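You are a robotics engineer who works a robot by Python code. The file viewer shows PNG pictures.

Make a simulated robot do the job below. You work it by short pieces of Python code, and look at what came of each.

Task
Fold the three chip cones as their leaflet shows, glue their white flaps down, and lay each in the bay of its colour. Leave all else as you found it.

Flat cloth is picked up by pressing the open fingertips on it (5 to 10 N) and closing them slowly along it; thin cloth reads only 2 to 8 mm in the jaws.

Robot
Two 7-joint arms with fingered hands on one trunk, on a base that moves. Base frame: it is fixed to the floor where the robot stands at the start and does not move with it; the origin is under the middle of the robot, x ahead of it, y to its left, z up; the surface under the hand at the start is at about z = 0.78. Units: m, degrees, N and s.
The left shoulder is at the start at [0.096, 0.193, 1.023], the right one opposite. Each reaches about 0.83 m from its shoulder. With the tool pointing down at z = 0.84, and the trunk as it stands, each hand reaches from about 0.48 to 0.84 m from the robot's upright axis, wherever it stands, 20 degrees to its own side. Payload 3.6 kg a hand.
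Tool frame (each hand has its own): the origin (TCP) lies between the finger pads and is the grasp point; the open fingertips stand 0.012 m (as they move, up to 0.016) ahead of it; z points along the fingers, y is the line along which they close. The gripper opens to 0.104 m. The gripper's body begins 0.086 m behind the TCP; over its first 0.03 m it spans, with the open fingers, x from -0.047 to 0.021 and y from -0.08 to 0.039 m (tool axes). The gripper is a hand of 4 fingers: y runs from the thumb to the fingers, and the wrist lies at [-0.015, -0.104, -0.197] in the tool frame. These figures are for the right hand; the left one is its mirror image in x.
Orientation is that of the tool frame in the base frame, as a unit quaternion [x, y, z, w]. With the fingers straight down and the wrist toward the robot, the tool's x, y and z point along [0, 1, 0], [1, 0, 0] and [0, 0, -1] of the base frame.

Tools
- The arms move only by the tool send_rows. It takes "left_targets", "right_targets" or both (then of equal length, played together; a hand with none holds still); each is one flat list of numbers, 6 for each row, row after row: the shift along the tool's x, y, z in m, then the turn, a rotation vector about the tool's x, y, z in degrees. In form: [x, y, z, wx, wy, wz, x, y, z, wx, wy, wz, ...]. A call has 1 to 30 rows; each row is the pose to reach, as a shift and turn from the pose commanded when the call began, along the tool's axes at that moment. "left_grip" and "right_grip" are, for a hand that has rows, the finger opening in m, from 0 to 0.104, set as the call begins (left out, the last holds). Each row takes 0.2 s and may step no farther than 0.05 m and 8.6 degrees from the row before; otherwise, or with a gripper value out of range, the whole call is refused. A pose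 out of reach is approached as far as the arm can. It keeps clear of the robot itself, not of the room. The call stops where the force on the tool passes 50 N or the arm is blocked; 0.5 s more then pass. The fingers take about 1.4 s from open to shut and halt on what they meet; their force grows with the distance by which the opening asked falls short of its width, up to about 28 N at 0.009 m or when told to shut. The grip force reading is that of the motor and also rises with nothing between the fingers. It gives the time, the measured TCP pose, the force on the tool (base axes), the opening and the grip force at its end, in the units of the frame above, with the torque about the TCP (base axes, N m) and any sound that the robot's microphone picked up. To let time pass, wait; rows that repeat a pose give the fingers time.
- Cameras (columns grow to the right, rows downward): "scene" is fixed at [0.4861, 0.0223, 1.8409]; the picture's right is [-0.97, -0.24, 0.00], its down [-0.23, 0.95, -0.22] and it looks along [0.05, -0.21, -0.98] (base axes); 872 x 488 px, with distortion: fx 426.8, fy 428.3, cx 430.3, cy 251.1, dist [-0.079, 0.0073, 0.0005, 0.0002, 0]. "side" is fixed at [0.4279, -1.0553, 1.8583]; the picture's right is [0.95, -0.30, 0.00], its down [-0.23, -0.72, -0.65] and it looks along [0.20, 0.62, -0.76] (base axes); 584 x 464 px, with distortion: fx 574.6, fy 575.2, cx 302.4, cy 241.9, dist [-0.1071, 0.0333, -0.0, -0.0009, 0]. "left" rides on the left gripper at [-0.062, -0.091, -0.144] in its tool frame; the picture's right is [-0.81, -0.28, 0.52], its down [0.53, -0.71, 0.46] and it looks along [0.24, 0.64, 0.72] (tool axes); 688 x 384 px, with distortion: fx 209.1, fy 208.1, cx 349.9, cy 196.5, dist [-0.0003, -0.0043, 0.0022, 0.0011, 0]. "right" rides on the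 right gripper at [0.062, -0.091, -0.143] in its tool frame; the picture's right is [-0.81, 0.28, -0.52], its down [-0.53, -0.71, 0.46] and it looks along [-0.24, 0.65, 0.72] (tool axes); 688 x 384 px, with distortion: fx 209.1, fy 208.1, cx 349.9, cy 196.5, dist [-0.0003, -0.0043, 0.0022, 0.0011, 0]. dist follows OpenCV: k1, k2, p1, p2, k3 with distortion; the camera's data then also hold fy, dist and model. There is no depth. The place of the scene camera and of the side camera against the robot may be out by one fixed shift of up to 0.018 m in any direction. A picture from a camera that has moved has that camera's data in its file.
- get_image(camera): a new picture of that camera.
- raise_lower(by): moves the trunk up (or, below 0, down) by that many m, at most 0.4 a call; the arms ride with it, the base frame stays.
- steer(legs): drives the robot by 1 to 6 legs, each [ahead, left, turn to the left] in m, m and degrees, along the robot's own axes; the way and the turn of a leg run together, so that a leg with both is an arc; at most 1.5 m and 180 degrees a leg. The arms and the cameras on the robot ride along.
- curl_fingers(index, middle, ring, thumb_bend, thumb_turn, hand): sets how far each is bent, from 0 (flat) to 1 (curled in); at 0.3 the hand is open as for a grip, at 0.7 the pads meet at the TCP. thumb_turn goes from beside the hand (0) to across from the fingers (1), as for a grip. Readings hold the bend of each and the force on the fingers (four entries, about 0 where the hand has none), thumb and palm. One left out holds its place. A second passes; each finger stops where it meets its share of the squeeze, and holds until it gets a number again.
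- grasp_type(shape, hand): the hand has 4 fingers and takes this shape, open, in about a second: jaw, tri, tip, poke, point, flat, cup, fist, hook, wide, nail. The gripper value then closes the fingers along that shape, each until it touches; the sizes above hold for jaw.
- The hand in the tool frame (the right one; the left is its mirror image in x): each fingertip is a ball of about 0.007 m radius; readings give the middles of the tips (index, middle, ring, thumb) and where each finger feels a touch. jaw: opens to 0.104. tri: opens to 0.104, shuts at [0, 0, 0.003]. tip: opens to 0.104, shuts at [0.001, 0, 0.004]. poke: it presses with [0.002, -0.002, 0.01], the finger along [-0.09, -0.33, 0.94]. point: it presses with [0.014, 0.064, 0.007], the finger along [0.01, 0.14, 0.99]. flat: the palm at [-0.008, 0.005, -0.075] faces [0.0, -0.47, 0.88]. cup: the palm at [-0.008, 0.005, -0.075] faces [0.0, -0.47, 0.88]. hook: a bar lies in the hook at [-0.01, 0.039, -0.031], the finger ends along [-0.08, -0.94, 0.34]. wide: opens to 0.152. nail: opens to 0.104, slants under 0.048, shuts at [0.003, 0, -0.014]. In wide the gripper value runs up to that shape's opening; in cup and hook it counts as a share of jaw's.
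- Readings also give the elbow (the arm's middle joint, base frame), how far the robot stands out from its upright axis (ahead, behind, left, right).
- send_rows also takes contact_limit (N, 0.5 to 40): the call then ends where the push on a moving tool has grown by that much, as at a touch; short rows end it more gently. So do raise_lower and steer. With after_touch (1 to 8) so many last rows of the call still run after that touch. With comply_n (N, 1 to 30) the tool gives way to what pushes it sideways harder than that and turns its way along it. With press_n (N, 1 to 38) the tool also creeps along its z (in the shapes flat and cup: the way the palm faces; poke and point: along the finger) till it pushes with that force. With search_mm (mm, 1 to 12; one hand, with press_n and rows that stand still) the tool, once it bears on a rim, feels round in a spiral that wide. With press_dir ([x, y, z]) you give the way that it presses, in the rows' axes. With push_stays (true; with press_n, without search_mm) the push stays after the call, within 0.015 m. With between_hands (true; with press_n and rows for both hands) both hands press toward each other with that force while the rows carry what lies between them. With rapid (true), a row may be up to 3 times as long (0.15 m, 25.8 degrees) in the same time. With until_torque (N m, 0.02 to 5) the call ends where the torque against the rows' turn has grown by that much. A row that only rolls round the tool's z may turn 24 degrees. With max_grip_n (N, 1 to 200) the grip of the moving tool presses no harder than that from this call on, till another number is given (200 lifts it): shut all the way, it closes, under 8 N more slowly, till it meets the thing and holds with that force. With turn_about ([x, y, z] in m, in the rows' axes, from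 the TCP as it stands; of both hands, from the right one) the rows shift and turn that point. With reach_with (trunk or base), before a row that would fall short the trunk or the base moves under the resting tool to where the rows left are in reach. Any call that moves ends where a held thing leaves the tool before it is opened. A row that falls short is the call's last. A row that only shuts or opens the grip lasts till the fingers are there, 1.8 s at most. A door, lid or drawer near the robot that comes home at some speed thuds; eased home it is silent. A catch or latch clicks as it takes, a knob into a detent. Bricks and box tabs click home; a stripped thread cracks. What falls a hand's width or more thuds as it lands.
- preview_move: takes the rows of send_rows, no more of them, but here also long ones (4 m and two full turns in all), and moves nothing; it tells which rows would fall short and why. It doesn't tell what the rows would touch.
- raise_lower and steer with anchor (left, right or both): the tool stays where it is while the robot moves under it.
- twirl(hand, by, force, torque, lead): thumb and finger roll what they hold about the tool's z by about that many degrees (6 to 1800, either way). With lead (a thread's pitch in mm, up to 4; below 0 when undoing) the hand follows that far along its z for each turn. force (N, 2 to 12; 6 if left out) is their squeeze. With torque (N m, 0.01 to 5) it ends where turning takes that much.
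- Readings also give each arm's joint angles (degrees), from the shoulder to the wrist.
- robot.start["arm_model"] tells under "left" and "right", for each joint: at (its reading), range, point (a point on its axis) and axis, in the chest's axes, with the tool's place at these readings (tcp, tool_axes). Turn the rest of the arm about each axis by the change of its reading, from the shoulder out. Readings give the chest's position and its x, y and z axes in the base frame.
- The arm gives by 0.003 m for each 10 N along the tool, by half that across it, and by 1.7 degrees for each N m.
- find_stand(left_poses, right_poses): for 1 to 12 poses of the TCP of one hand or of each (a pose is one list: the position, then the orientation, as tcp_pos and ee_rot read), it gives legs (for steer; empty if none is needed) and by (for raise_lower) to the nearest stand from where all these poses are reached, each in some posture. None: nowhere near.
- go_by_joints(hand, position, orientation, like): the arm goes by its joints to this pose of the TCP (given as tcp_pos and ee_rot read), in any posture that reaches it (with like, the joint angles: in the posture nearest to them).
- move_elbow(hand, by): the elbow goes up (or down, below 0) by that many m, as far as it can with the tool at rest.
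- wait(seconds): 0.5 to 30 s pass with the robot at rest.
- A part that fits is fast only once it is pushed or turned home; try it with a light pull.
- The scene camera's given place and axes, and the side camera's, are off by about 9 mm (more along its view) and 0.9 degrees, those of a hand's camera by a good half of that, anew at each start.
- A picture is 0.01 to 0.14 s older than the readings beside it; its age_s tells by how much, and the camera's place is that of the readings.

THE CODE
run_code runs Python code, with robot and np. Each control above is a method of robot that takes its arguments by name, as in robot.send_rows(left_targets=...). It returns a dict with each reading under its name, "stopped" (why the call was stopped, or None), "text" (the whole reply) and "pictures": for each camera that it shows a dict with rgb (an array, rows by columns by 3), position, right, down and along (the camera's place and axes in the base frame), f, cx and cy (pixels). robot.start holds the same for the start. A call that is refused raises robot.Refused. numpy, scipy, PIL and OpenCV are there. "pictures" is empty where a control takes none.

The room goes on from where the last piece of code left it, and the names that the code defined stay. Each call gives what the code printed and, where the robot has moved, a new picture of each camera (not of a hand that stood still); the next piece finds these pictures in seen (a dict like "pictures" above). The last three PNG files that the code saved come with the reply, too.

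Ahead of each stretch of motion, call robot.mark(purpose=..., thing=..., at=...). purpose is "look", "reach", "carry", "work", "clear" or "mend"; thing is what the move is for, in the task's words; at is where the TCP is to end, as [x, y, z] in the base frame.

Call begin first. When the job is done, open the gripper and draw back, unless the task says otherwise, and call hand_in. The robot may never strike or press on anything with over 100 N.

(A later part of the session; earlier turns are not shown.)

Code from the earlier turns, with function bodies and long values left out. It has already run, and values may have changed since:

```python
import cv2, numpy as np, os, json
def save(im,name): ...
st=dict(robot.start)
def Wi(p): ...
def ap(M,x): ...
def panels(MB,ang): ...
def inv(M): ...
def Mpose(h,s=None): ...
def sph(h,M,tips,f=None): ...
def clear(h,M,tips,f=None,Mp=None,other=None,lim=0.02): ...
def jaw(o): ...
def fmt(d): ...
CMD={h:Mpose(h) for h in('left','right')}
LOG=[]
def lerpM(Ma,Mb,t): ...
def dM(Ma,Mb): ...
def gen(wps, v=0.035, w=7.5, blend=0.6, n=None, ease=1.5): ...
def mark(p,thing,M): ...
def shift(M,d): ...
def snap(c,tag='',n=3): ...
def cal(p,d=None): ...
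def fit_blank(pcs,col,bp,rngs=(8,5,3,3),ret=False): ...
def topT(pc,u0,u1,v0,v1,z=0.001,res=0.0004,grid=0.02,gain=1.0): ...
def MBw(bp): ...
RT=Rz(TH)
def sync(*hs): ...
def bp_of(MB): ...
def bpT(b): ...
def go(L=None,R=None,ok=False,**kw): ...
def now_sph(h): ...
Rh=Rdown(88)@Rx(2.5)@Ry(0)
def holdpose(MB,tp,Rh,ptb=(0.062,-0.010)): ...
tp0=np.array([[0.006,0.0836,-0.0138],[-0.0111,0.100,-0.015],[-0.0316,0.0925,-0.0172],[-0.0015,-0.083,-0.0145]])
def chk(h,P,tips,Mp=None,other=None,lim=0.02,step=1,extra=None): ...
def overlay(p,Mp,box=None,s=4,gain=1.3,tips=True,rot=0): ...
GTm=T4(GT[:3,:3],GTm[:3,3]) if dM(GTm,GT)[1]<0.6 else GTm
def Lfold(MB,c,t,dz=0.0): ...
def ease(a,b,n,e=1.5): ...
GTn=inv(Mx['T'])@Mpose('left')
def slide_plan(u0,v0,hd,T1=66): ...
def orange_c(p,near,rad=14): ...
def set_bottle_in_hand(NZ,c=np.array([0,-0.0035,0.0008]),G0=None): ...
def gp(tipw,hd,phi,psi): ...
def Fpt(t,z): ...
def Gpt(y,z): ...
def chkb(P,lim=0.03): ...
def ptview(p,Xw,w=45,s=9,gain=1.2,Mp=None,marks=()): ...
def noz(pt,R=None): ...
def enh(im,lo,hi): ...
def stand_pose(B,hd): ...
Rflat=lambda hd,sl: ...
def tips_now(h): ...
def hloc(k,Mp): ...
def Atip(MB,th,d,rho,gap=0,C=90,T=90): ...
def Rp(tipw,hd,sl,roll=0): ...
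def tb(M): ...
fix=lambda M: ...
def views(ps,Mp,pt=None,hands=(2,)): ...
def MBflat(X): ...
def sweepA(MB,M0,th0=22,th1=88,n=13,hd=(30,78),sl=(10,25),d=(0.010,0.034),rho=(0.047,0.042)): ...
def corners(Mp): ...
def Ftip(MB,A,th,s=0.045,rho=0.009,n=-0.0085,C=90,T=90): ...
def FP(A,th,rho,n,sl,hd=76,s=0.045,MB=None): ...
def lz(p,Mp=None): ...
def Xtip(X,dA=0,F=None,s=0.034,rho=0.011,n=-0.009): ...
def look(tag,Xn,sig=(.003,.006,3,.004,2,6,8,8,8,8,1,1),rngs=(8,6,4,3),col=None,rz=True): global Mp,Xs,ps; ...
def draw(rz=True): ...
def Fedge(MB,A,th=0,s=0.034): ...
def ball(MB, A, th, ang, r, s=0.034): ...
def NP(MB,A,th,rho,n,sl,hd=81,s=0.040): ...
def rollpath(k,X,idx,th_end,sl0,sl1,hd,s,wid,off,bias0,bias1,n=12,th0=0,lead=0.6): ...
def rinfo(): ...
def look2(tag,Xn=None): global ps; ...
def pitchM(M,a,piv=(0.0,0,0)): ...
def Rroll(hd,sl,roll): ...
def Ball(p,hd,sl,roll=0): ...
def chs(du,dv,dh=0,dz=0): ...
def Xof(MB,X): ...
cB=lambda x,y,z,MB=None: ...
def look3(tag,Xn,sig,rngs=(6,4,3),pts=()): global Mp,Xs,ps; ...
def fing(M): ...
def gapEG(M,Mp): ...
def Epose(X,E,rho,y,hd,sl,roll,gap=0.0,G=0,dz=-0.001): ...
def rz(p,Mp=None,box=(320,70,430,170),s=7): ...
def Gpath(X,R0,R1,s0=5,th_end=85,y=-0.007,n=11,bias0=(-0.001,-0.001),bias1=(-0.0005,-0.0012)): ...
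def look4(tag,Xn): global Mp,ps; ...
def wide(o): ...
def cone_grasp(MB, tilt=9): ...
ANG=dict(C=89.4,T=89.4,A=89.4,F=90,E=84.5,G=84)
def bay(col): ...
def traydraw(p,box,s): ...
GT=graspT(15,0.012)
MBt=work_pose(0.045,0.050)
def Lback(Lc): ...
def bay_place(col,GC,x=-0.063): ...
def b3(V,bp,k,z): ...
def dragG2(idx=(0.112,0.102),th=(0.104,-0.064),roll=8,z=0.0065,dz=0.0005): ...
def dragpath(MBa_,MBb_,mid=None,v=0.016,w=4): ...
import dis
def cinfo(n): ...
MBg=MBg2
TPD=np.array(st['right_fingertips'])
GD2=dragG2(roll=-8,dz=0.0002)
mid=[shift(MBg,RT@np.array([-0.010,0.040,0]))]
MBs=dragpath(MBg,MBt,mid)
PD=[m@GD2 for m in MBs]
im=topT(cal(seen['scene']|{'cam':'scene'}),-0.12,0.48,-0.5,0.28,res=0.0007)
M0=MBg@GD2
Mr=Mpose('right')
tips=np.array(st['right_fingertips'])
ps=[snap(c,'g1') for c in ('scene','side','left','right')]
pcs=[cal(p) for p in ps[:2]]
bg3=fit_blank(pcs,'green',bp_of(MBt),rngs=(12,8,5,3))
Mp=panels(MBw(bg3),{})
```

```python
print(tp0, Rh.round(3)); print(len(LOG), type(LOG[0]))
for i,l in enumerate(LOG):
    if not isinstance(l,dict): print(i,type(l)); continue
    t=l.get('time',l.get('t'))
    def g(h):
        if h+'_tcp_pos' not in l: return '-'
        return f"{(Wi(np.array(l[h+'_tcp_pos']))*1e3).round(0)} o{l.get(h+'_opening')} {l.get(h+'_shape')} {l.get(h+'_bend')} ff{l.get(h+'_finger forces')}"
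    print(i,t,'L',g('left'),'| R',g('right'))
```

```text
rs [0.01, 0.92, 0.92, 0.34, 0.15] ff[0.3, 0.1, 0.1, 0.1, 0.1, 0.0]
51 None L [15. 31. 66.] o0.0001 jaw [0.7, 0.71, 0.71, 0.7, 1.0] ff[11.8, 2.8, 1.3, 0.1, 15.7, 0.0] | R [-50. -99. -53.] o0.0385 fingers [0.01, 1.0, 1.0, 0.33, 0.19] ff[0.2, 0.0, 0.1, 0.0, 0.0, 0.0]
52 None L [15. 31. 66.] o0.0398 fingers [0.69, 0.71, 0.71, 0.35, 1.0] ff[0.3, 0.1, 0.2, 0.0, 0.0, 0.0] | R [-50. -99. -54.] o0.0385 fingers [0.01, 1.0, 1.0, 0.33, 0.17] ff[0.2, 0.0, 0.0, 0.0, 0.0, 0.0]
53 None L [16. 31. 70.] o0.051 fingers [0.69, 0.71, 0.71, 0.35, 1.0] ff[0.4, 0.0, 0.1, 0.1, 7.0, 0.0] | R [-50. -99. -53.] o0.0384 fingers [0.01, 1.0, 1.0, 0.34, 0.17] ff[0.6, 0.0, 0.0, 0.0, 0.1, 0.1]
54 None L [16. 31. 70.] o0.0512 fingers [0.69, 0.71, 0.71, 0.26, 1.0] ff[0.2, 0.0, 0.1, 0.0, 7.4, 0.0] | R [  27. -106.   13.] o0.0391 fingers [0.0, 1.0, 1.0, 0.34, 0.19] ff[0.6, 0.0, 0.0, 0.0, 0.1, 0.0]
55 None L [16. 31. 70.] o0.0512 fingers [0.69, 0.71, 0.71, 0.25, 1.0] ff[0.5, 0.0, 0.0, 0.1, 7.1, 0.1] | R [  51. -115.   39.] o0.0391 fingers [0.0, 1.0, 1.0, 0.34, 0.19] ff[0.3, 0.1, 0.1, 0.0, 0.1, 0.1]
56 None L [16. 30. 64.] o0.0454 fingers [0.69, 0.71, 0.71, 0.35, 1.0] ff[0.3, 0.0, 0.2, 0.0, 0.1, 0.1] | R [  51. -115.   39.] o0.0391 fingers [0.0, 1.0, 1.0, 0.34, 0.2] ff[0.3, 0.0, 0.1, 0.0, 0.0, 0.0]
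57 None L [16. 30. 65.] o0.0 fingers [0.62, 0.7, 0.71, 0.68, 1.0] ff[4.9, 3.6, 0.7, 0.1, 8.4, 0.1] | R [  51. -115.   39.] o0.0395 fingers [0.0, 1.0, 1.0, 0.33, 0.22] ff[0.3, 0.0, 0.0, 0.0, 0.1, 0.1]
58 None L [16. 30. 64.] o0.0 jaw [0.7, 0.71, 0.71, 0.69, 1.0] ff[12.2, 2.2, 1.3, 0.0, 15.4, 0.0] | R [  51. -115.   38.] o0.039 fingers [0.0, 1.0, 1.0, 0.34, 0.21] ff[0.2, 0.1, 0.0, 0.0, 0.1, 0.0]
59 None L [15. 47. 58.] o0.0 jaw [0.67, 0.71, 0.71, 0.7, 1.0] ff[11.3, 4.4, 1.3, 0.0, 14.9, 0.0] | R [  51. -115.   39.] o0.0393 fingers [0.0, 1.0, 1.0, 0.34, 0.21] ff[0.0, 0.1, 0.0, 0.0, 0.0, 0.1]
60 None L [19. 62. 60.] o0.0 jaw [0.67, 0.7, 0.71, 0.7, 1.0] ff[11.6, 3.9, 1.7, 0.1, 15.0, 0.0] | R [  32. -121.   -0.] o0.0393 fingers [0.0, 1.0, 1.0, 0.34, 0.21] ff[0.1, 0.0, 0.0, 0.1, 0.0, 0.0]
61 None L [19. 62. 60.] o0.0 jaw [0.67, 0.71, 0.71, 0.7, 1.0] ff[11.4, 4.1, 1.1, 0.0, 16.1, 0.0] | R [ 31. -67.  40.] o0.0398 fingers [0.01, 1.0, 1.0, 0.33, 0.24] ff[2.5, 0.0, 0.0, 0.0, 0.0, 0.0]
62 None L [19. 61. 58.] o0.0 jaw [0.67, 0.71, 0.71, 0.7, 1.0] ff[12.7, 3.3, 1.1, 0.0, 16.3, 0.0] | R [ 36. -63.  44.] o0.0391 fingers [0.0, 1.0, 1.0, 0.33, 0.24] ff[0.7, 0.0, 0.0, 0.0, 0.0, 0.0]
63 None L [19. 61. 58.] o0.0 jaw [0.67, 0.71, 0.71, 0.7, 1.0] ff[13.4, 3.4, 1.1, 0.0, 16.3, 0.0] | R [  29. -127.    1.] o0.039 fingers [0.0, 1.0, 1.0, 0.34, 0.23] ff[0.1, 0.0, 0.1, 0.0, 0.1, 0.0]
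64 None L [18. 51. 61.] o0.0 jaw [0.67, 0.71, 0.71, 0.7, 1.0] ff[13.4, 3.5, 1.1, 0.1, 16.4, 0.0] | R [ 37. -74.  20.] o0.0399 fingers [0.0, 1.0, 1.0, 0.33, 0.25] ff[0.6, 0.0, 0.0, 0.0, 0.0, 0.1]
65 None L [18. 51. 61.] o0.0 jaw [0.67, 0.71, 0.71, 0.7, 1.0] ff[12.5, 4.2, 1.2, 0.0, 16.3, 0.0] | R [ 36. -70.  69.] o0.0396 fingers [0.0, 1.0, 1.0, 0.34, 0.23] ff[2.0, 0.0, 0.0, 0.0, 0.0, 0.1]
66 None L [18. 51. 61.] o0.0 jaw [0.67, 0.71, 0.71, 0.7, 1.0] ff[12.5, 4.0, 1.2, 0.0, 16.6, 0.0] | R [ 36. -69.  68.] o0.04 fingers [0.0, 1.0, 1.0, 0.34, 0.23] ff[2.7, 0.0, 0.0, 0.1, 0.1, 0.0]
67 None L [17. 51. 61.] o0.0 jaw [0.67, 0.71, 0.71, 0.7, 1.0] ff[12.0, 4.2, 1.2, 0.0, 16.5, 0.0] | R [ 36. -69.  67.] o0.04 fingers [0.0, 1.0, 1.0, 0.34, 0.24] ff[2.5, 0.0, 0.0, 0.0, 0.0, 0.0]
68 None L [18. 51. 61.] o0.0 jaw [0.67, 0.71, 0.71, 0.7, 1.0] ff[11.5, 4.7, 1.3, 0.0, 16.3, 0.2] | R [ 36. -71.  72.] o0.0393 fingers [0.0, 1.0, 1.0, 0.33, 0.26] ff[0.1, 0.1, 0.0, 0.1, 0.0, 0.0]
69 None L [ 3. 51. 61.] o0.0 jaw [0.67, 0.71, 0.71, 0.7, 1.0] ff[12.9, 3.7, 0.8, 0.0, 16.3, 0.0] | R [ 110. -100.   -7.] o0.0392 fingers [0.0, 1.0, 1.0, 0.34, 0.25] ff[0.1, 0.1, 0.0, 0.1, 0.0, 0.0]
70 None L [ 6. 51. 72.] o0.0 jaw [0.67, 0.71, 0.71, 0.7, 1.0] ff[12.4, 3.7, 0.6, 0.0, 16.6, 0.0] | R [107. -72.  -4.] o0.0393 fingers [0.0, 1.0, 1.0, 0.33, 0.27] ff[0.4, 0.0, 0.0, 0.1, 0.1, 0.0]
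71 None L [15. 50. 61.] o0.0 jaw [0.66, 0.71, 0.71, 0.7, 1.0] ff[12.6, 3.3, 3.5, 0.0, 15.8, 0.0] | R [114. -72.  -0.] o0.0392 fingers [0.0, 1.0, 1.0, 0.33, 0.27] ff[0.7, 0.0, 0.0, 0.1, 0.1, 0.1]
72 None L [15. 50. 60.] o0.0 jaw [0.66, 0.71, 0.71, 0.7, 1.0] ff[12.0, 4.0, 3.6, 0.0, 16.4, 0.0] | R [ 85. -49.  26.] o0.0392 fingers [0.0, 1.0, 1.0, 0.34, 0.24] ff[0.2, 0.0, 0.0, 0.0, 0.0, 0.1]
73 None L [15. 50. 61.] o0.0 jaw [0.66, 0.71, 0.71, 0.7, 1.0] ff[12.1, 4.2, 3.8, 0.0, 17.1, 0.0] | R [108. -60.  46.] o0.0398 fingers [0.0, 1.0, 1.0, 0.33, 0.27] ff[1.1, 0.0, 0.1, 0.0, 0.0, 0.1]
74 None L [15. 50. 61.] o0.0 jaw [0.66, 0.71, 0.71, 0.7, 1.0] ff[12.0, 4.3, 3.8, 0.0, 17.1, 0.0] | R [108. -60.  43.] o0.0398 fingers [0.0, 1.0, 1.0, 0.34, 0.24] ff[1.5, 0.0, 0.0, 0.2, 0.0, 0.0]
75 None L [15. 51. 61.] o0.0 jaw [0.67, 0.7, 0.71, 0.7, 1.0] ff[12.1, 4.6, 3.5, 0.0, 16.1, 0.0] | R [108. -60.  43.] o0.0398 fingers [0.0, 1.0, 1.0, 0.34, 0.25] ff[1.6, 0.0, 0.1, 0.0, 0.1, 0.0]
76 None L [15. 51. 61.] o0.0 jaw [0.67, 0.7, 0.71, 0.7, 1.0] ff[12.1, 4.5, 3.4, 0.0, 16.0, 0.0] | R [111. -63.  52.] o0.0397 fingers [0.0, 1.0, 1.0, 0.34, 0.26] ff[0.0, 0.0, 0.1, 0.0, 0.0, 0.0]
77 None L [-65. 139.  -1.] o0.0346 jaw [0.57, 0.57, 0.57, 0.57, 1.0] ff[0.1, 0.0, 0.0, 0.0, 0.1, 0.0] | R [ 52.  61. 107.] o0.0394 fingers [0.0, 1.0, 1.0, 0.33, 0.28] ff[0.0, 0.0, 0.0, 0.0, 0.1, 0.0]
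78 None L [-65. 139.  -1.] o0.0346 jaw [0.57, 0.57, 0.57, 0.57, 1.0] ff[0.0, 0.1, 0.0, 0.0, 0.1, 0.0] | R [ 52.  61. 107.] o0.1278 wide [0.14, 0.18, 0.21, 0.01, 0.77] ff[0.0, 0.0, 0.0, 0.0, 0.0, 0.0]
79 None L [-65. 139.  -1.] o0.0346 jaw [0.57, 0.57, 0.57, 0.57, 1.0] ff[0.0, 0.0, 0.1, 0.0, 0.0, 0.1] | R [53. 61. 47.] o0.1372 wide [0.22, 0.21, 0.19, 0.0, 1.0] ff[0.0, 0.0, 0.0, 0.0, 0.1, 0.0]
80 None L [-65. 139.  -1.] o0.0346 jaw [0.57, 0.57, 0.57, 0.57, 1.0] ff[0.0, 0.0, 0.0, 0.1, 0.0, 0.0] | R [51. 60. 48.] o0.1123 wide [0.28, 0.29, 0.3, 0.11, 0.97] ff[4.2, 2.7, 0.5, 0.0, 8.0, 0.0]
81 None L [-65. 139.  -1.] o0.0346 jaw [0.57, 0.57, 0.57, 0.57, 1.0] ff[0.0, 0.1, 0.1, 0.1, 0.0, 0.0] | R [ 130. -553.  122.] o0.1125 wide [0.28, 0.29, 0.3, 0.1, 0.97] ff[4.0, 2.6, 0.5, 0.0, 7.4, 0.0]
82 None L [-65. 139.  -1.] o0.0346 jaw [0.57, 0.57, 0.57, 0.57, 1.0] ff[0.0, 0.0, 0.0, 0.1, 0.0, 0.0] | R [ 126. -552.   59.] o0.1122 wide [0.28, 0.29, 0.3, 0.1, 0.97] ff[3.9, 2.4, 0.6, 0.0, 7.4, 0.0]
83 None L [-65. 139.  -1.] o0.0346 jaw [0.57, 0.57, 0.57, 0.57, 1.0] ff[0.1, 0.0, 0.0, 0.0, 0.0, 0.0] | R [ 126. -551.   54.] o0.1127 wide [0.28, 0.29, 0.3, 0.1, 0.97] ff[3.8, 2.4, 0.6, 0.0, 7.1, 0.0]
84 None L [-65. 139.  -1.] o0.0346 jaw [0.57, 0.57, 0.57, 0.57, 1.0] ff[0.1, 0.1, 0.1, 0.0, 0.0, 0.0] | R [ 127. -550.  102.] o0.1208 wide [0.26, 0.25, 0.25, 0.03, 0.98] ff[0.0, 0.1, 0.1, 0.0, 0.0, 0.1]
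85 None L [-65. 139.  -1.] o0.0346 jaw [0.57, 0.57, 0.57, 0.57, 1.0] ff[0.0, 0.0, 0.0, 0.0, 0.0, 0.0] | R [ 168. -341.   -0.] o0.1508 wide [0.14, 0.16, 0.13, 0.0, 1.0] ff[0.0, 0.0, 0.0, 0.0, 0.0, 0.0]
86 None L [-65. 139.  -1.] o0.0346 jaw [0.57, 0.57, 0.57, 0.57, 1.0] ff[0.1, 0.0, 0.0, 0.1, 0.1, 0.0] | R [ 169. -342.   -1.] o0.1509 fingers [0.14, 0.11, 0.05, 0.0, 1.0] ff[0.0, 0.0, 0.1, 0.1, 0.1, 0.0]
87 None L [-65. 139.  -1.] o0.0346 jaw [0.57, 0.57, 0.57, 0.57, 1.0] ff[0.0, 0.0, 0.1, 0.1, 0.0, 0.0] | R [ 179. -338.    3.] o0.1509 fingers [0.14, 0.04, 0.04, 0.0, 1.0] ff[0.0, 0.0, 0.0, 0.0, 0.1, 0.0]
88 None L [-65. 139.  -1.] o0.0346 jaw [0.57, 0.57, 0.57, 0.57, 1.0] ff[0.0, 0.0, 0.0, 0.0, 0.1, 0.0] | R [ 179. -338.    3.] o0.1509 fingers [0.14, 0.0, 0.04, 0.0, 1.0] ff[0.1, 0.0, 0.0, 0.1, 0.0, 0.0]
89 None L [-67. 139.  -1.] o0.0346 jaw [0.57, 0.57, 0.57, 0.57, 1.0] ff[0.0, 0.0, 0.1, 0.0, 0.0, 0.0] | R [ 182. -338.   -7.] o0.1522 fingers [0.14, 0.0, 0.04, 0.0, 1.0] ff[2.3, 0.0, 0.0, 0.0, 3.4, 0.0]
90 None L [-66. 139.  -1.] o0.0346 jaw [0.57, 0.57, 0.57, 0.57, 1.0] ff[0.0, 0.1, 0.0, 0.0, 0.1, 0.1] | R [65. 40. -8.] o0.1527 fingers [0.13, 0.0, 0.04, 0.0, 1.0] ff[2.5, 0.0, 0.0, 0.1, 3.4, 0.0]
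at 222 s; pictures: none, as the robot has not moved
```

```python
print(tp0, Rh.round(3))
def g(l,h):
    if h+'_tcp_pos' not in l: return '-'
    return f"{(Wi(np.array(l[h+'_tcp_pos']))*1e3).round(0)} o{l.get(h+'_opening'):.3f} {l.get(h+'_shape')} {l.get(h+'_bend')} ff{np.round(l.get(h+'_finger forces')[:5]).astype(int).tolist()}"
for i,l in enumerate(LOG[:52]):
    print(i,'L',g(l,'left'),'| R',g(l,'right'))
```

```text
, 0, 0, 6] | R [  12. -415.  145.] o0.104 jaw [0.3, 0.3, 0.3, 0.3, 0.97] ff[0, 0, 0, 0, 0]
3 L [375. 114. 155.] o0.028 jaw [0.59, 0.59, 0.65, 0.57, 1.0] ff[4, 2, 0, 0, 6] | R [  12. -415.  145.] o0.104 jaw [0.3, 0.3, 0.3, 0.3, 0.97] ff[0, 0, 0, 0, 0]
4 L [ 35. 145. 155.] o0.029 jaw [0.6, 0.59, 0.65, 0.57, 1.0] ff[4, 2, 0, 0, 7] | R [ -97. -481.  146.] o0.104 jaw [0.3, 0.3, 0.3, 0.3, 0.97] ff[0, 0, 0, 0, 0]
5 L [ 35. 143. 156.] o0.029 jaw [0.6, 0.59, 0.65, 0.57, 1.0] ff[4, 2, 0, 0, 7] | R [  91. -106.   28.] o0.104 jaw [0.3, 0.3, 0.3, 0.3, 0.97] ff[0, 0, 0, 0, 0]
6 L [ 34. 143. 156.] o0.029 jaw [0.6, 0.59, 0.65, 0.57, 1.0] ff[4, 2, 0, 0, 6] | R [  90. -103.   11.] o0.103 jaw [0.3, 0.31, 0.3, 0.3, 0.97] ff[0, 4, 0, 0, 1]
7 L [ 34. 143. 156.] o0.029 jaw [0.6, 0.59, 0.65, 0.56, 1.0] ff[5, 2, 0, 0, 6] | R [35. 22.  9.] o0.094 jaw [0.3, 0.3, 0.3, 0.38, 0.97] ff[0, 1, 0, 0, 4]
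8 L [ 35. 143. 155.] o0.029 jaw [0.6, 0.59, 0.65, 0.56, 1.0] ff[4, 2, 0, 0, 6] | R [104. -62.  14.] o0.099 jaw [0.3, 0.3, 0.3, 0.33, 0.97] ff[0, 0, 0, 0, 0]
9 L [ 34. 143. 156.] o0.029 jaw [0.6, 0.59, 0.65, 0.56, 1.0] ff[5, 2, 0, 0, 6] | R [102. -61.  12.] o0.099 jaw [0.3, 0.3, 0.3, 0.33, 0.97] ff[0, 4, 0, 0, 0]
10 L [ 35. 143. 155.] o0.029 jaw [0.6, 0.59, 0.65, 0.56, 1.0] ff[4, 2, 0, 0, 6] | R [101. -62.   9.] o0.150 wide [0.14, 0.17, 0.16, 0.0, 1.0] ff[0, 0, 0, 0, 0]
11 L [ 35. 143. 155.] o0.029 jaw [0.6, 0.59, 0.65, 0.56, 1.0] ff[4, 2, 0, 0, 6] | R [126. -61.  -3.] o0.151 wide [0.14, 0.16, 0.13, 0.0, 1.0] ff[0, 0, 0, 0, 0]
12 L [ 34. 143. 156.] o0.029 jaw [0.6, 0.59, 0.65, 0.56, 1.0] ff[4, 2, 0, 0, 6] | R [126. -57.  -7.] o0.151 wide [0.14, 0.16, 0.13, 0.0, 1.0] ff[0, 1, 0, 0, 4]
13 L [ 34. 143. 156.] o0.029 jaw [0.6, 0.59, 0.65, 0.56, 1.0] ff[4, 2, 0, 0, 6] | R [125. -57.  -7.] o0.152 fingers [0.14, 0.12, 0.1, 0.0, 1.0] ff[0, 1, 0, 0, 4]
14 L [ 34. 143. 156.] o0.029 jaw [0.6, 0.59, 0.65, 0.56, 1.0] ff[4, 2, 0, 0, 6] | R [112. -18.  -8.] o0.153 fingers [0.12, 0.05, 0.05, 0.0, 1.0] ff[2, 0, 0, 0, 4]
15 L [ 35. 143. 155.] o0.029 jaw [0.6, 0.59, 0.65, 0.56, 1.0] ff[4, 2, 0, 0, 6] | R [113. -19.  -4.] o0.150 fingers [0.14, 0.06, 0.05, 0.0, 1.0] ff[0, 0, 0, 0, 0]
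16 L [ 35. 143. 155.] o0.029 jaw [0.6, 0.59, 0.65, 0.56, 1.0] ff[4, 2, 0, 0, 6] | R [127. -44.  -2.] o0.150 fingers [0.14, 0.05, 0.05, 0.0, 1.0] ff[0, 0, 0, 0, 0]
17 L [ 34. 143. 156.] o0.029 jaw [0.6, 0.59, 0.65, 0.56, 1.0] ff[4, 2, 0, 0, 6] | R [128. -45.  -8.] o0.151 fingers [0.13, 0.05, 0.05, 0.0, 1.0] ff[3, 1, 0, 0, 2]
18 L [ 34. 143. 156.] o0.029 jaw [0.6, 0.59, 0.65, 0.56, 1.0] ff[4, 2, 0, 0, 6] | R [108.   4.  -7.] o0.152 fingers [0.12, 0.05, 0.05, 0.0, 1.0] ff[3, 0, 0, 0, 3]
19 L [ 34. 143. 156.] o0.029 jaw [0.6, 0.59, 0.65, 0.56, 1.0] ff[5, 2, 0, 0, 6] | R [61. 42. -8.] o0.153 fingers [0.12, 0.06, 0.05, 0.0, 1.0] ff[4, 1, 0, 0, 3]
20 L [ 35. 143. 155.] o0.029 jaw [0.6, 0.59, 0.65, 0.56, 1.0] ff[4, 2, 0, 0, 6] | R [59. 36. -0.] o0.150 fingers [0.14, 0.05, 0.05, 0.02, 1.0] ff[0, 0, 0, 0, 0]
21 L [ 36. 145. 154.] o0.029 jaw [0.6, 0.59, 0.65, 0.56, 1.0] ff[4, 2, 0, 0, 6] | R [ 17. -74.   1.] o0.150 fingers [0.14, 0.05, 0.05, 0.02, 1.0] ff[0, 0, 0, 0, 0]
22 L [172. -57.  63.] o0.029 jaw [0.6, 0.59, 0.65, 0.56, 1.0] ff[4, 2, 0, 0, 6] | R [ 17. -74.   1.] o0.150 fingers [0.14, 0.05, 0.05, 0.02, 1.0] ff[0, 0, 0, 0, 0]
23 L [174. -56.  58.] o0.029 jaw [0.6, 0.6, 0.65, 0.56, 1.0] ff[4, 2, 0, 0, 7] | R [ 17. -74.   1.] o0.150 fingers [0.14, 0.05, 0.05, 0.02, 1.0] ff[0, 0, 0, 0, 0]
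24 L [121.  26. 146.] o0.068 jaw [0.44, 0.45, 0.45, 0.44, 0.99] ff[0, 0, 0, 0, 0] | R [ 17. -74.   1.] o0.150 fingers [0.14, 0.05, 0.05, 0.02, 1.0] ff[0, 0, 0, 0, 0]
25 L [-69. 137.   0.] o0.035 jaw [0.56, 0.56, 0.56, 0.57, 1.0] ff[0, 0, 0, 0, 0] | R [ 17. -74.   1.] o0.150 fingers [0.14, 0.05, 0.05, 0.02, 1.0] ff[0, 0, 0, 0, 0]
26 L [-69. 137.   0.] o0.035 jaw [0.56, 0.56, 0.56, 0.57, 1.0] ff[0, 0, 0, 0, 0] | R [ 17. -82.  -3.] o0.150 fingers [0.14, 0.05, 0.05, 0.02, 1.0] ff[0, 4, 0, 0, 0]
27 L [-27. 134.  -2.] o0.035 jaw [0.56, 0.56, 0.56, 0.57, 1.0] ff[0, 0, 0, 0, 0] | R [ 18. -83.  -4.] o0.151 fingers [0.13, 0.04, 0.05, 0.02, 1.0] ff[1, 1, 0, 0, 0]
28 L [-27. 134.  -1.] o0.000 jaw [0.7, 0.71, 0.71, 0.7, 1.0] ff[7, 1, 2, 0, 11] | R [ 18. -81.  -4.] o0.150 fingers [0.13, 0.05, 0.05, 0.02, 1.0] ff[0, 5, 0, 0, 0]
29 L [-27. 102.  72.] o0.000 jaw [0.69, 0.71, 0.71, 0.7, 1.0] ff[8, 2, 2, 0, 11] | R [ 18. -81.  -4.] o0.150 fingers [0.14, 0.05, 0.05, 0.02, 1.0] ff[0, 3, 0, 0, 0]
30 L [-30.  13.  78.] o0.000 jaw [0.7, 0.71, 0.71, 0.7, 1.0] ff[8, 2, 4, 0, 11] | R [ 18. -81.  -4.] o0.150 fingers [0.14, 0.05, 0.05, 0.02, 1.0] ff[0, 3, 0, 0, 0]
31 L [ 6. 45. 80.] o0.000 jaw [0.69, 0.71, 0.72, 0.7, 1.0] ff[14, 2, 1, 0, 17] | R [ 20. -55.  -4.] o0.150 fingers [0.14, 0.05, 0.05, 0.02, 1.0] ff[0, 3, 0, 0, 0]
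32 L [ 1. 36. 74.] o0.000 jaw [0.7, 0.71, 0.71, 0.7, 1.0] ff[12, 4, 2, 0, 16] | R [ 19. -54.  -2.] o0.151 fingers [0.14, 0.05, 0.05, 0.02, 1.0] ff[0, 3, 0, 0, 0]
33 L [ 0. 36. 74.] o0.000 jaw [0.7, 0.71, 0.71, 0.7, 1.0] ff[12, 4, 1, 0, 17] | R [   0. -101.    8.] o0.151 fingers [0.14, 0.05, 0.05, 0.02, 1.0] ff[0, 0, 0, 0, 0]
34 L [-1. 35. 64.] o0.000 jaw [0.7, 0.71, 0.71, 0.71, 1.0] ff[12, 4, 2, 0, 17] | R [   0. -101.    8.] o0.151 fingers [0.14, 0.05, 0.05, 0.02, 1.0] ff[0, 0, 0, 0, 0]
35 L [-1. 35. 64.] o0.000 jaw [0.7, 0.71, 0.71, 0.7, 1.0] ff[12, 4, 1, 0, 16] | R [  15. -126.   55.] o0.150 fingers [0.14, 0.05, 0.05, 0.02, 1.0] ff[0, 0, 0, 0, 0]
36 L [-0. 35. 64.] o0.000 jaw [0.7, 0.71, 0.71, 0.7, 1.0] ff[12, 4, 2, 0, 17] | R [148. -98.  60.] o0.071 wide [0.43, 0.43, 0.43, 0.43, 0.99] ff[0, 0, 0, 0, 0]
37 L [-1. 35. 64.] o0.000 jaw [0.7, 0.71, 0.71, 0.7, 1.0] ff[12, 4, 1, 0, 17] | R [172. -51.  47.] o0.071 wide [0.43, 0.43, 0.43, 0.43, 0.99] ff[0, 0, 0, 0, 0]
38 L [-1. 35. 64.] o0.000 jaw [0.7, 0.71, 0.71, 0.7, 1.0] ff[12, 4, 2, 0, 17] | R [171. -51.  47.] o0.032 wide [0.61, 0.59, 0.59, 0.54, 1.0] ff[2, 0, 0, 0, 1]
39 L [-0. 35. 64.] o0.000 jaw [0.7, 0.71, 0.71, 0.7, 1.0] ff[12, 4, 2, 0, 17] | R [171. -51.  47.] o0.031 wide [0.61, 0.6, 0.6, 0.55, 1.0] ff[4, 2, 1, 0, 8]
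40 L [-0. 35. 64.] o0.000 jaw [0.7, 0.71, 0.71, 0.71, 1.0] ff[12, 3, 2, 0, 16] | R [ 25. -53.  78.] o0.031 wide [0.61, 0.6, 0.61, 0.55, 1.0] ff[4, 2, 2, 0, 7]
41 L [-0. 35. 64.] o0.000 jaw [0.7, 0.71, 0.71, 0.71, 1.0] ff[12, 3, 2, 0, 16] | R [ 31. -55.  69.] o0.031 wide [0.61, 0.6, 0.61, 0.55, 1.0] ff[3, 2, 1, 0, 7]
42 L [-0. 35. 64.] o0.000 jaw [0.7, 0.71, 0.71, 0.7, 1.0] ff[12, 3, 1, 0, 16] | R [ 90. -44.  67.] o0.031 wide [0.61, 0.6, 0.61, 0.55, 1.0] ff[4, 2, 1, 0, 7]
43 L [-0. 35. 64.] o0.000 jaw [0.7, 0.71, 0.71, 0.7, 1.0] ff[12, 3, 2, 0, 16] | R [183.  12.  79.] o0.031 wide [0.61, 0.6, 0.61, 0.55, 1.0] ff[4, 2, 1, 0, 7]
44 L [-0. 35. 64.] o0.000 jaw [0.7, 0.71, 0.71, 0.7, 1.0] ff[12, 3, 1, 0, 15] | R [188.  30.  81.] o0.031 wide [0.61, 0.6, 0.61, 0.55, 1.0] ff[4, 2, 1, 0, 7]
45 L [-0. 35. 64.] o0.000 jaw [0.7, 0.71, 0.71, 0.7, 1.0] ff[12, 3, 2, 0, 15] | R [252. -41.  58.] o0.031 wide [0.62, 0.6, 0.61, 0.55, 1.0] ff[4, 2, 1, 0, 7]
46 L [-1. 35. 64.] o0.000 jaw [0.7, 0.71, 0.71, 0.7, 1.0] ff[11, 3, 2, 0, 15] | R [251. -43.  45.] o0.029 wide [0.6, 0.6, 0.61, 0.55, 1.0] ff[3, 3, 1, 0, 7]
47 L [-0. 35. 64.] o0.000 jaw [0.7, 0.71, 0.71, 0.7, 1.0] ff[11, 3, 1, 0, 15] | R [   1. -160.   72.] o0.069 wide [0.43, 0.43, 0.43, 0.43, 0.99] ff[0, 0, 0, 0, 0]
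48 L [-0. 35. 64.] o0.000 jaw [0.7, 0.71, 0.71, 0.7, 1.0] ff[11, 3, 1, 0, 15] | R [   2. -160.   72.] o0.096 flat [0.05, 0.03, 0.06, 0.34, 0.22] ff[0, 0, 0, 0, 0]
49 L [-0. 35. 64.] o0.000 jaw [0.7, 0.71, 0.71, 0.7, 1.0] ff[11, 3, 2, 0, 15] | R [   2. -160.   72.] o0.039 fingers [0.01, 0.39, 0.46, 0.34, 0.11] ff[0, 0, 0, 0, 0]
50 L [-0. 35. 64.] o0.000 jaw [0.7, 0.71, 0.71, 0.7, 1.0] ff[11, 3, 1, 0, 15] | R [-71. -90. -75.] o0.038 fingers [0.01, 0.92, 0.92, 0.34, 0.15] ff[0, 0, 0, 0, 0]
51 L [15. 31. 66.] o0.000 jaw [0.7, 0.71, 0.71, 0.7, 1.0] ff[12, 3, 1, 0, 16] | R [-50. -99. -53.] o0.038 fingers [0.01, 1.0, 1.0, 0.33, 0.19] ff[0, 0, 0, 0, 0]
at 222 s; pictures: none, as the robot has not moved
```

```python
print(tp0, Rh.round(3), (RT.T@Rh).round(3))
MB=MBw(bg3)
tips=np.array(st['right_fingertips']); print(tips)
for nm,tp in (('old',tp0),('mid',tips[1])):
    Mh=holdpose(MB,tp,Rh,(0.063,-0.0135))
    print(nm,tb(Mh),[(ap(inv(MB)@Mh,t)*1000).round(1) for t in tips])
print('GT',GT.round(4)); print('GTm',GTm.round(4)); print('GTn',GTn.round(4))
for n in ['GL0','GL1','GR','MB1','ts','zfit']: print(n, np.round(globals()[n],4) if n in globals() else None)
dis.dis(slide_plan)
```

```text
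[[ 0.006   0.0836 -0.0138]
 [-0.0111  0.1    -0.015 ]
 [-0.0316  0.0925 -0.0172]
 [-0.0015 -0.083  -0.0145]] [[-0.974 -0.228  0.01 ]
 [-0.228  0.973 -0.042]
 [ 0.    -0.044 -0.999]] [[-0.999  0.035 -0.002]
 [ 0.035  0.998 -0.044]
 [ 0.    -0.044 -0.999]]
[[ 0.0041  0.0834 -0.0149]
 [-0.0119  0.1062 -0.0186]
 [-0.0323  0.0941 -0.0203]
 [ 0.0007 -0.0849 -0.016 ]]
old [ 22.7 -80.6  -2.5] [array([ 64.9, -13.9,   8.1]), array([83.6,  6.9, 10.8]), array([102.3,  -7.6,  13. ]), array([  47.3, -181.1,   16.5])]
Traceback (most recent call last):
  File "code138", line 5, in <module>
    Mh=holdpose(MB,tp,Rh,(0.063,-0.0135))
  File "code36", line 5, in holdpose
    return place_tip(Rh,tp[0],ap(MB,[ptb[0],ptb[1],0.007]))
  File "code36", line 1, in place_tip
    def place_tip(R,tip,pt): return T4(R,np.asarray(pt)-R@np.asarray(tip))
                                                        ~^~~~~~~~~~~~~~~~
ValueError: matmul: Input operand 1 does not have enough dimensions (has 0, gufunc core with signature (n?,k),(k,m?)->(n?,m?) requires 1)
at 222 s; pictures: none, as the robot has not moved
```

```python
COL='green'
MB=MBw(bg3)
tips=np.array(TPD)
Mh=holdpose(MB,tips,Rh,(0.064,-0.011))
print(tb(Mh),[(ap(inv(MB)@Mh,t)*1000).round(1) for t in tips])
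for n in ['GT','GTm','GTn']: print(n,globals()[n].round(4).tolist())
for n in ['GL0','GL1','GR','MB1','ts','zfit']: print(n, np.round(globals()[n],4).tolist() if n in globals() else None)
Lg=MB@GT
print(tb(CMD['left']),tb(Mpose('left')),tb(Lg),dM(CMD['left'],Lg))
PLa=gen([CMD['left'],Lg],v=0.014)
chk('left',PLa,jaw(0.034) if False else np.array(st['left_fingertips']),Mp=panels(MB,{}),other=now_sph('right'))
Rc=CMD['right']
PRh=gen([Rc,shift(Rc,[0,0,0.012]),shift(Mh,[0,0,0.010]),Mh],v=0.025)
chk('right',PRh,tips,other=sph('left',Lg,np.array(st['left_fingertips'])))
print(len(PLa),len(PRh))
```

```text
[ 23.9 -76.9  -2.6] [array([ 64., -11.,   7.]), array([85. , 10.5, 10.8]), array([103.8,  -3.9,  13. ]), array([  48.7, -176.6,   15.7])]
GT [[-0.1552, 0.0, 0.9879, 0.0385], [-0.9879, 0.0, -0.1552, 0.1222], [-0.0, -1.0, 0.0, 0.0], [0.0, 0.0, 0.0, 1.0]]
GTm [[-0.1563, 0.0, 0.9877, 0.0388], [-0.9877, 0.0, -0.1563, 0.1221], [-0.0, -1.0, 0.0, -0.0015], [0.0, 0.0, 0.0, 1.0]]
GTn [[-0.1633, -0.0068, 0.9866, 0.0396], [-0.9865, -0.0084, -0.1633, 0.1251], [0.0094, -0.9999, -0.0053, -0.0013], [0.0, 0.0, 0.0, 1.0]]
GL0 [[0.193, 0.2314, 0.9535, 0.0217], [0.8993, 0.3469, -0.2662, 0.0065], [-0.3924, 0.9089, -0.1412, 0.075], [0.0, 0.0, 0.0, 1.0]]
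GL1 [[0.1628, 0.2228, 0.9612, 0.0217], [0.887, 0.3935, -0.2415, 0.0001], [-0.4321, 0.8919, -0.1336, 0.0781], [0.0, 0.0, 0.0, 1.0]]
GR [[-0.9856, 0.1694, -0.0022, 0.0563], [0.1694, 0.9851, -0.0286, -0.0941], [-0.0027, -0.0285, -0.9996, -0.0065], [0.0, 0.0, 0.0, 1.0]]
MB1 [[0.92, -0.392, 0.0, 0.2594], [0.392, 0.92, 0.0, -0.0082], [0.0, 0.0, 1.0, 0.7826], [0.0, 0.0, 0.0, 1.0]]
ts [0.025, 0.1, 0.2, 0.3, 0.4, 0.5, 0.6, 0.7, 0.8, 0.9, 0.975, 1.0]
zfit 0.0026
[-64.1 139.5   0.8] [-66.4 138.9  -0.6] [-16.9 136.6   0.6] (np.float64(0.04729788976154821), np.float64(1.2592887794933276))
left 5 rows margin 8 maxstep 6 (array([ 37.,  -2.,  11., 134.,  15., -83., 164.]), array([ 45.,  -8.,  13., 126.,  12., -83., 157.]))
    T:16(mid7@3) table:6(mid7@4)
right 8 rows margin 26 maxstep 6 (array([116.,   3., -75.,  47.,  94., -61., -49.]), array([116.,  25., -80.,  74.,  99., -64., -37.]))
    table:1(idx7@7)
5 8
at 222 s; pictures: none, as the robot has not moved
```

```python
Mh=holdpose(MB,tips,Rh,(0.063,-0.0135))
mark('reach','green chip cone',Lg)
r=go(L=PLa+[Lg])
print('left tips in blank',[(ap(inv(MB)@Mpose('left'),t)*1000).round(1) for t in st['left_fingertips']])
```

```text
t 223.7 stopped: None
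 left: uvz [-17.6 135.8  -1.3] err [-0.7 -0.8 -1.9] 0.3deg F [ 0.1 -1.2  0.4] open 0.0346 grip 0.0 ff [0.1, 0.0, 0.0, 0.0, 0.0, 0.1] q [43, 4, 5, 126, 16, -80, 170] el [-446.   94.  -66.]
  right_touch: [[0.0056, 0.0826, -0.0094], -, -, [0.0009, -0.0845, -0.0103]] | left joints allow a turn about the tool's z of: [360.0, -60.0]
left tips in blank [array([ 42.7, 127.4, -26.2]), array([ 39.4, 110.2, -25.7]), array([ 33.8,  93.7, -26.8]), array([ 40.9, 120.8,  22.8])]
at 224 s; pictures: scene, left, side
```

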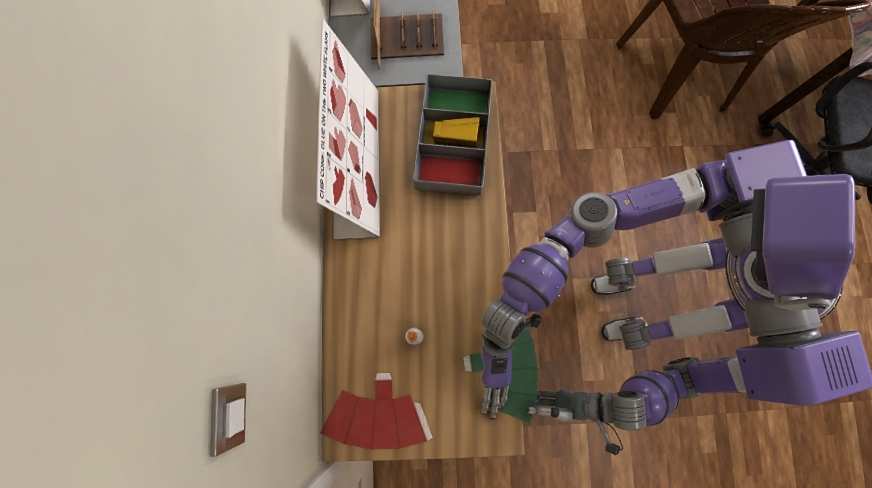

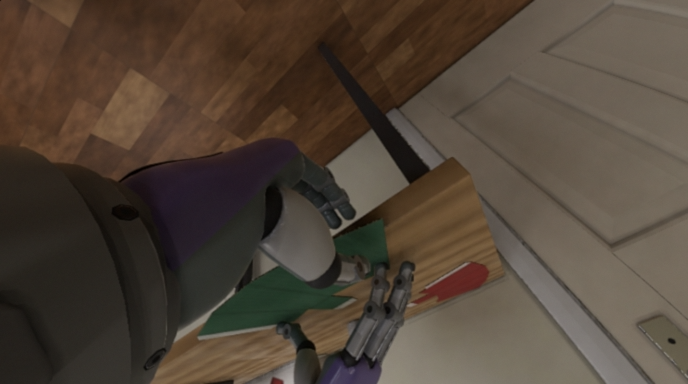

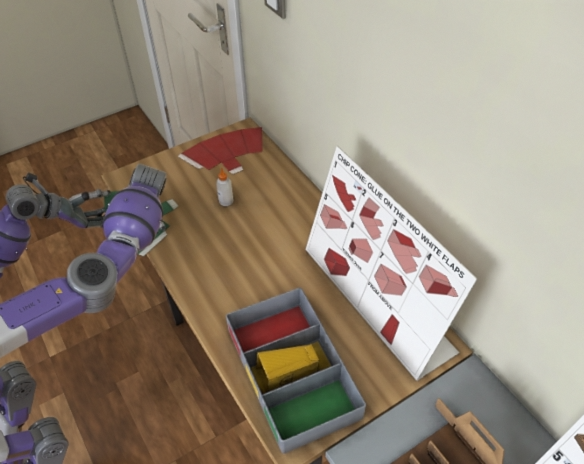

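```python
Rc=CMD['right']
Mh=holdpose(MB,tips,Rh,(0.063,-0.0135))
Mh2=shift(Mh,[0,0,0.0015])
PRh=gen([Rc,shift(Rc,[0,0,0.012]),shift(Mh,[0,0,0.011]),Mh2],v=0.025)
Lg2=shift(Lg,[0,0,0.001])
mark('reach','green chip cone',Mh)
R_=[Rc]*3+PRh
r=go(L=[Lg2]*len(R_),R=R_,left_grip=0,max_grip_n=18,ok=True)
print(r['stopped'])
```

```text
t 226.6 stopped: stopped in row 6 (right hand): the held thing left the tool; the commanded pose is now the measured one
 left: uvz [-17.8 136.    1.3] err [-0.9 -0.7 -0.3] 0.4deg F [0.5 0.3 2.4] open 0.0 grip 17.9 ff [8.3, 5.4, 2.5, 0.0, 17.9, 0.0] q [43, 4, 5, 126, 16, -80, 170] el [-445.   94.  -68.]
 right: uvz [61.3 34.2 -0.1] err [ 38.2 113.6   1. ] 8.7deg F [-0.7  0.2  0.9] open 0.1518 grip 0.1 ff [0.0, 0.0, 0.0, 0.0, 0.1, 0.0] q [115, 4, -73, 50, 92, -62, -48] el [-149. -278.  184.]
  left_touch: [[-0.0065, 0.0007, 0.0037], [0.0111, -0.0009, 0.0045], [0.0268, -0.0021, 0.0001], [0.0006, -0.0008, 0.0029]] | left joints allow a turn about the tool's z of: [360.0, -60.0] | right joints allow a turn about the tool's z of: [140.0, -10.0] | stopped in row 6 (right hand): the held thing left the tool; the commanded pose is now the measured one
stopped in row 6 (right hand): the held thing left the tool; the commanded pose is now the measured one
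at 227 s; pictures: scene, right, left, side
```

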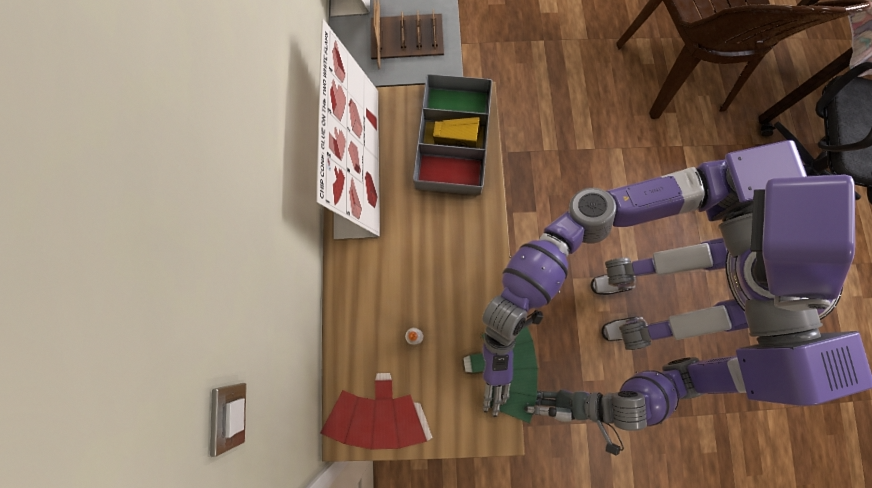

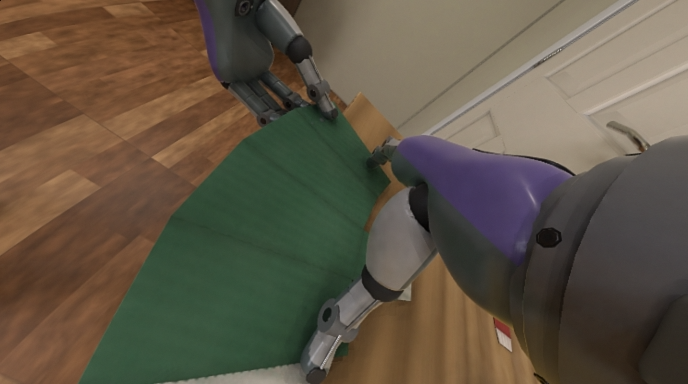

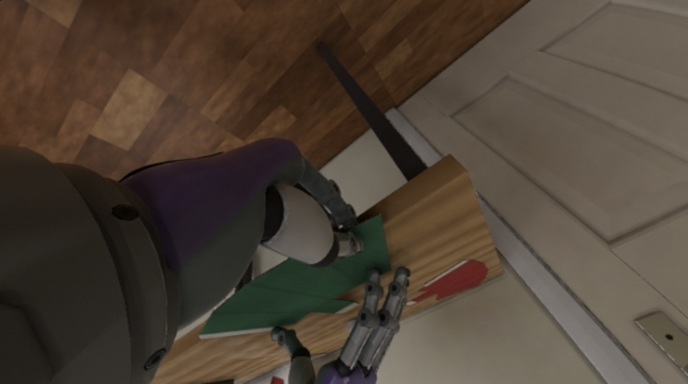

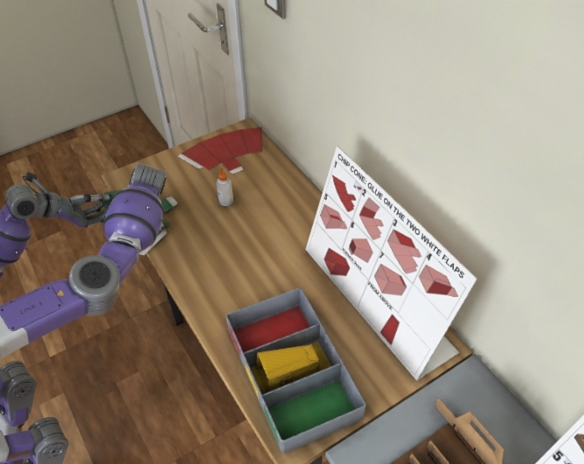

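```python
ps=[snap(c,'g2') for c in ('scene','side','left','right')]
pcs=[cal(p) for p in ps]
bg4=fit_blank(pcs[:2],'green',bg3,rngs=(5,3,3))
print(bpT(bg4),bpT(bg3))
try:
    bg5=fit_blank([pcs[0],pcs[1],pcs[3]],'green',bg4,rngs=(5,3,3)); print(bpT(bg5))
except Exception as e: print(e)
MB=MBw(bg4)
sync('left','right')
tips=np.array(st['right_fingertips'])
Mh=holdpose(MB,tips,Rh,(0.063,-0.0135))
Rc=CMD['right']
PRh=gen([Rc,shift(lerpM(Rc,Mh,0.3),[0,0,0.008]),shift(Mh,[0,0,0.010]),shift(Mh,[0,0,0.001])],v=0.028)
print(len(PRh),[ (Wi(ap(m,tips[0]))*1e3).round(0).tolist() for m in PRh])
mark('reach','green chip cone',Mh)
r=go(R=PRh)
r=go(R=[CMD['right']]*4,press_n=4,push_stays=True)
print('blank',[(ap(inv(MB)@Mpose('right'),t)*1000).round(1) for t in st['right_fingertips']])
```

```text
[-43.9  12.8   5.6] [-44.3  11.4   5.1]
[-44.3  10.9   5.6]
7 [[49.0, 110.0, 15.0], [44.0, 89.0, 19.0], [38.0, 68.0, 20.0], [32.0, 47.0, 19.0], [26.0, 25.0, 18.0], [20.0, 6.0, 16.0], [20.0, 6.0, 9.0]]
t 229.0 stopped: None
 right: uvz [ 23.1 -79.1  -4.3] err [ 0.2 -0.9 -2.3] 0.2deg F [ 1.1 -0.2  1. ] open 0.1525 grip 0.4 ff [1.5, 0.0, 0.1, 0.0, 0.0, 0.0] q [112, 25, -73, 75, 94, -68, -36] el [-159. -391.  170.]
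  left_touch: [[-0.0066, -0.0001, 0.0029], [0.0097, -0.0013, 0.0041], [0.0275, -0.002, 0.0003], [-0.0008, -0.0019, 0.0029]] | right_touch: [[0.006, 0.0842, -0.0085], -, -, -] | right joints allow a turn about the tool's z of: [180.0, -50.0]
t 230.1 stopped: None
 right: uvz [ 21.9 -78.9  -5.3] err [-1.  -0.7 -3.3] 0.4deg F [ 0.2 -1.   4.1] open 0.1533 grip 1.6 ff [3.3, 0.0, 0.0, 0.0, 0.0, 0.0] q [112, 25, -73, 75, 94, -68, -37] el [-159. -392.  172.]
  left_mean force: [0.18, -0.4, 2.11] | left_touch: [[-0.0068, 0.0003, 0.0034], [0.0087, -0.0008, 0.0038], [0.0279, -0.0019, 0.0003], [0.0004, -0.0014, 0.0027]] | right_mean force: [-0.4, -0.02, 2.07] | right_still pressing with: 4 | right_touch: [[0.006, 0.0841, -0.0105], -, -, -] | right joints allow a turn about the tool's z of: [180.0, -50.0]
blank [array([ 62. , -13.3,   6.5]), array([82.7,  6.6,  8.8]), array([99.5, -8.4, 11. ]), array([  44.6, -181.1,   13.2])]
at 230 s; pictures: scene, right, left, side
```

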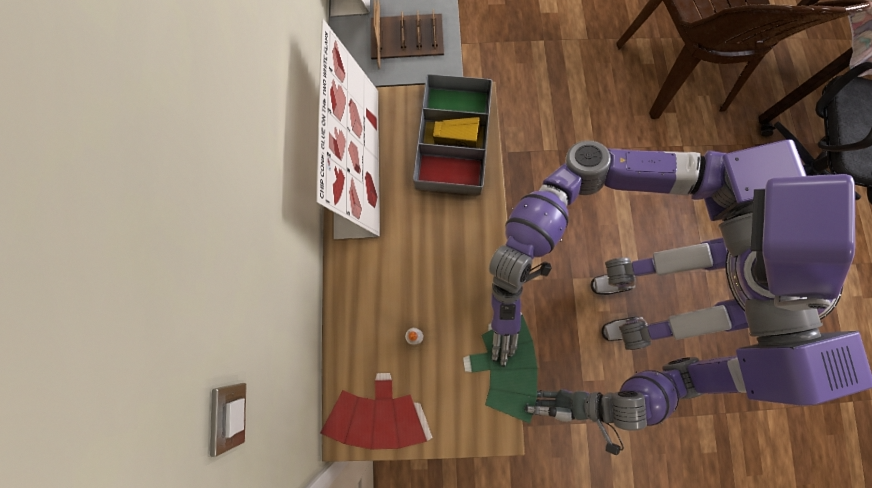

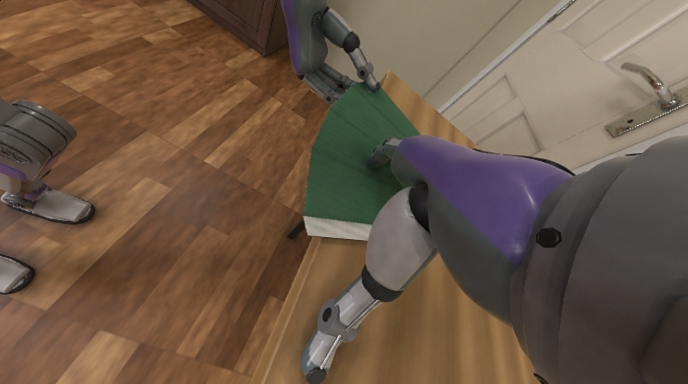

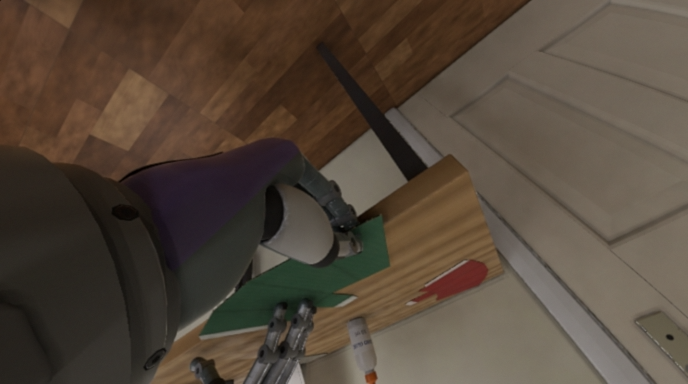

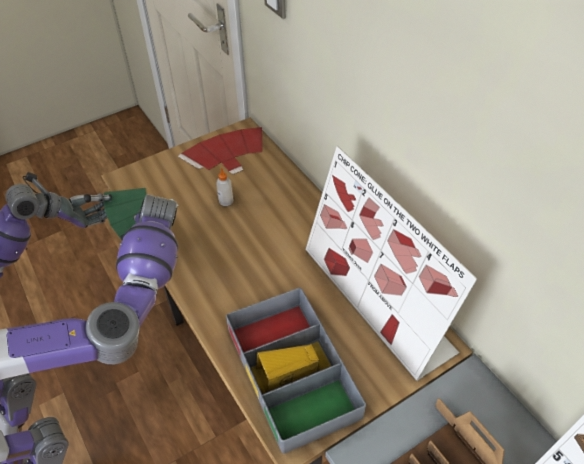

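```python
ps=[snap(c,'g3') for c in ('scene','side','left','right')]
pcs=[cal(p) for p in ps]
bg4=fit_blank(pcs[:2],'green',bg4,rngs=(5,3,3)); print(bpT(bg4),ANG)
MB=MBw(bg4); MB0=MB.copy()
GTm=inv(MB)@Mpose('left'); print(GTm.round(4))
GTm[2,3]=0.0
tl=np.array(st['left_fingertips']); print([(ap(GTm,t)*1e3).round(1) for t in tl])
cs=list(ease(0,90,13)); tsq=list(ease(0,68,10))
print(np.round(cs,1),np.round(tsq,1))
PF=[Lfold(MB,c,0,0.001) for c in cs]+[Lfold(MB,90,t,0.001) for t in tsq]
print(max(dM(a,b)[1] for a,b in zip([CMD['left']]+PF,PF)))
chk('left',PF,tl,other=now_sph('right'),step=2)
print(fmt(clear('right',Mpose('right'),np.array(st['right_fingertips']),Mp=panels(MB,dict(C=90,T=68)))))
save(overlay(ps[0],panels(MB,{}),box=(420,280,620,460),s=5),'a.png')
```

```text
[-43.3  11.3   5.8] {'C': 89.4, 'T': 89.4, 'A': 89.4, 'F': 90, 'E': 84.5, 'G': 84}
[[-0.1688 -0.0023  0.9857  0.0378]
 [-0.9856  0.0068 -0.1687  0.1214]
 [-0.0064 -1.     -0.0034  0.0006]
 [ 0.      0.      0.      1.    ]]
[array([ 42.3, 127.6,  -5.1]), array([ 40. , 111.4,  -4.5]), array([33.2, 93.7, -3.1]), array([ 41.4, 120.9,   7.3])]
[ 2.6 10.3 18.  25.7 33.4 41.1 48.9 56.6 64.3 72.  79.7 87.4 90. ] [ 2.6 10.5 18.3 26.2 34.  41.8 49.7 57.5 65.4 68. ]
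7.846153846153859
left 23 rows margin 8 maxstep 8 (array([ 44.,  -1.,   7., 126.,  12., -82., 164.]), array([ 47.,  31., -44., 118., -85., -50., 122.]))
    table:6(mid7@0)
table:0(idx7) B:-1(idx7) C:8(mid7) T:19(ring3) A:9(idx7) E:11(ring7)
at 230 s; pictures: a.png
```

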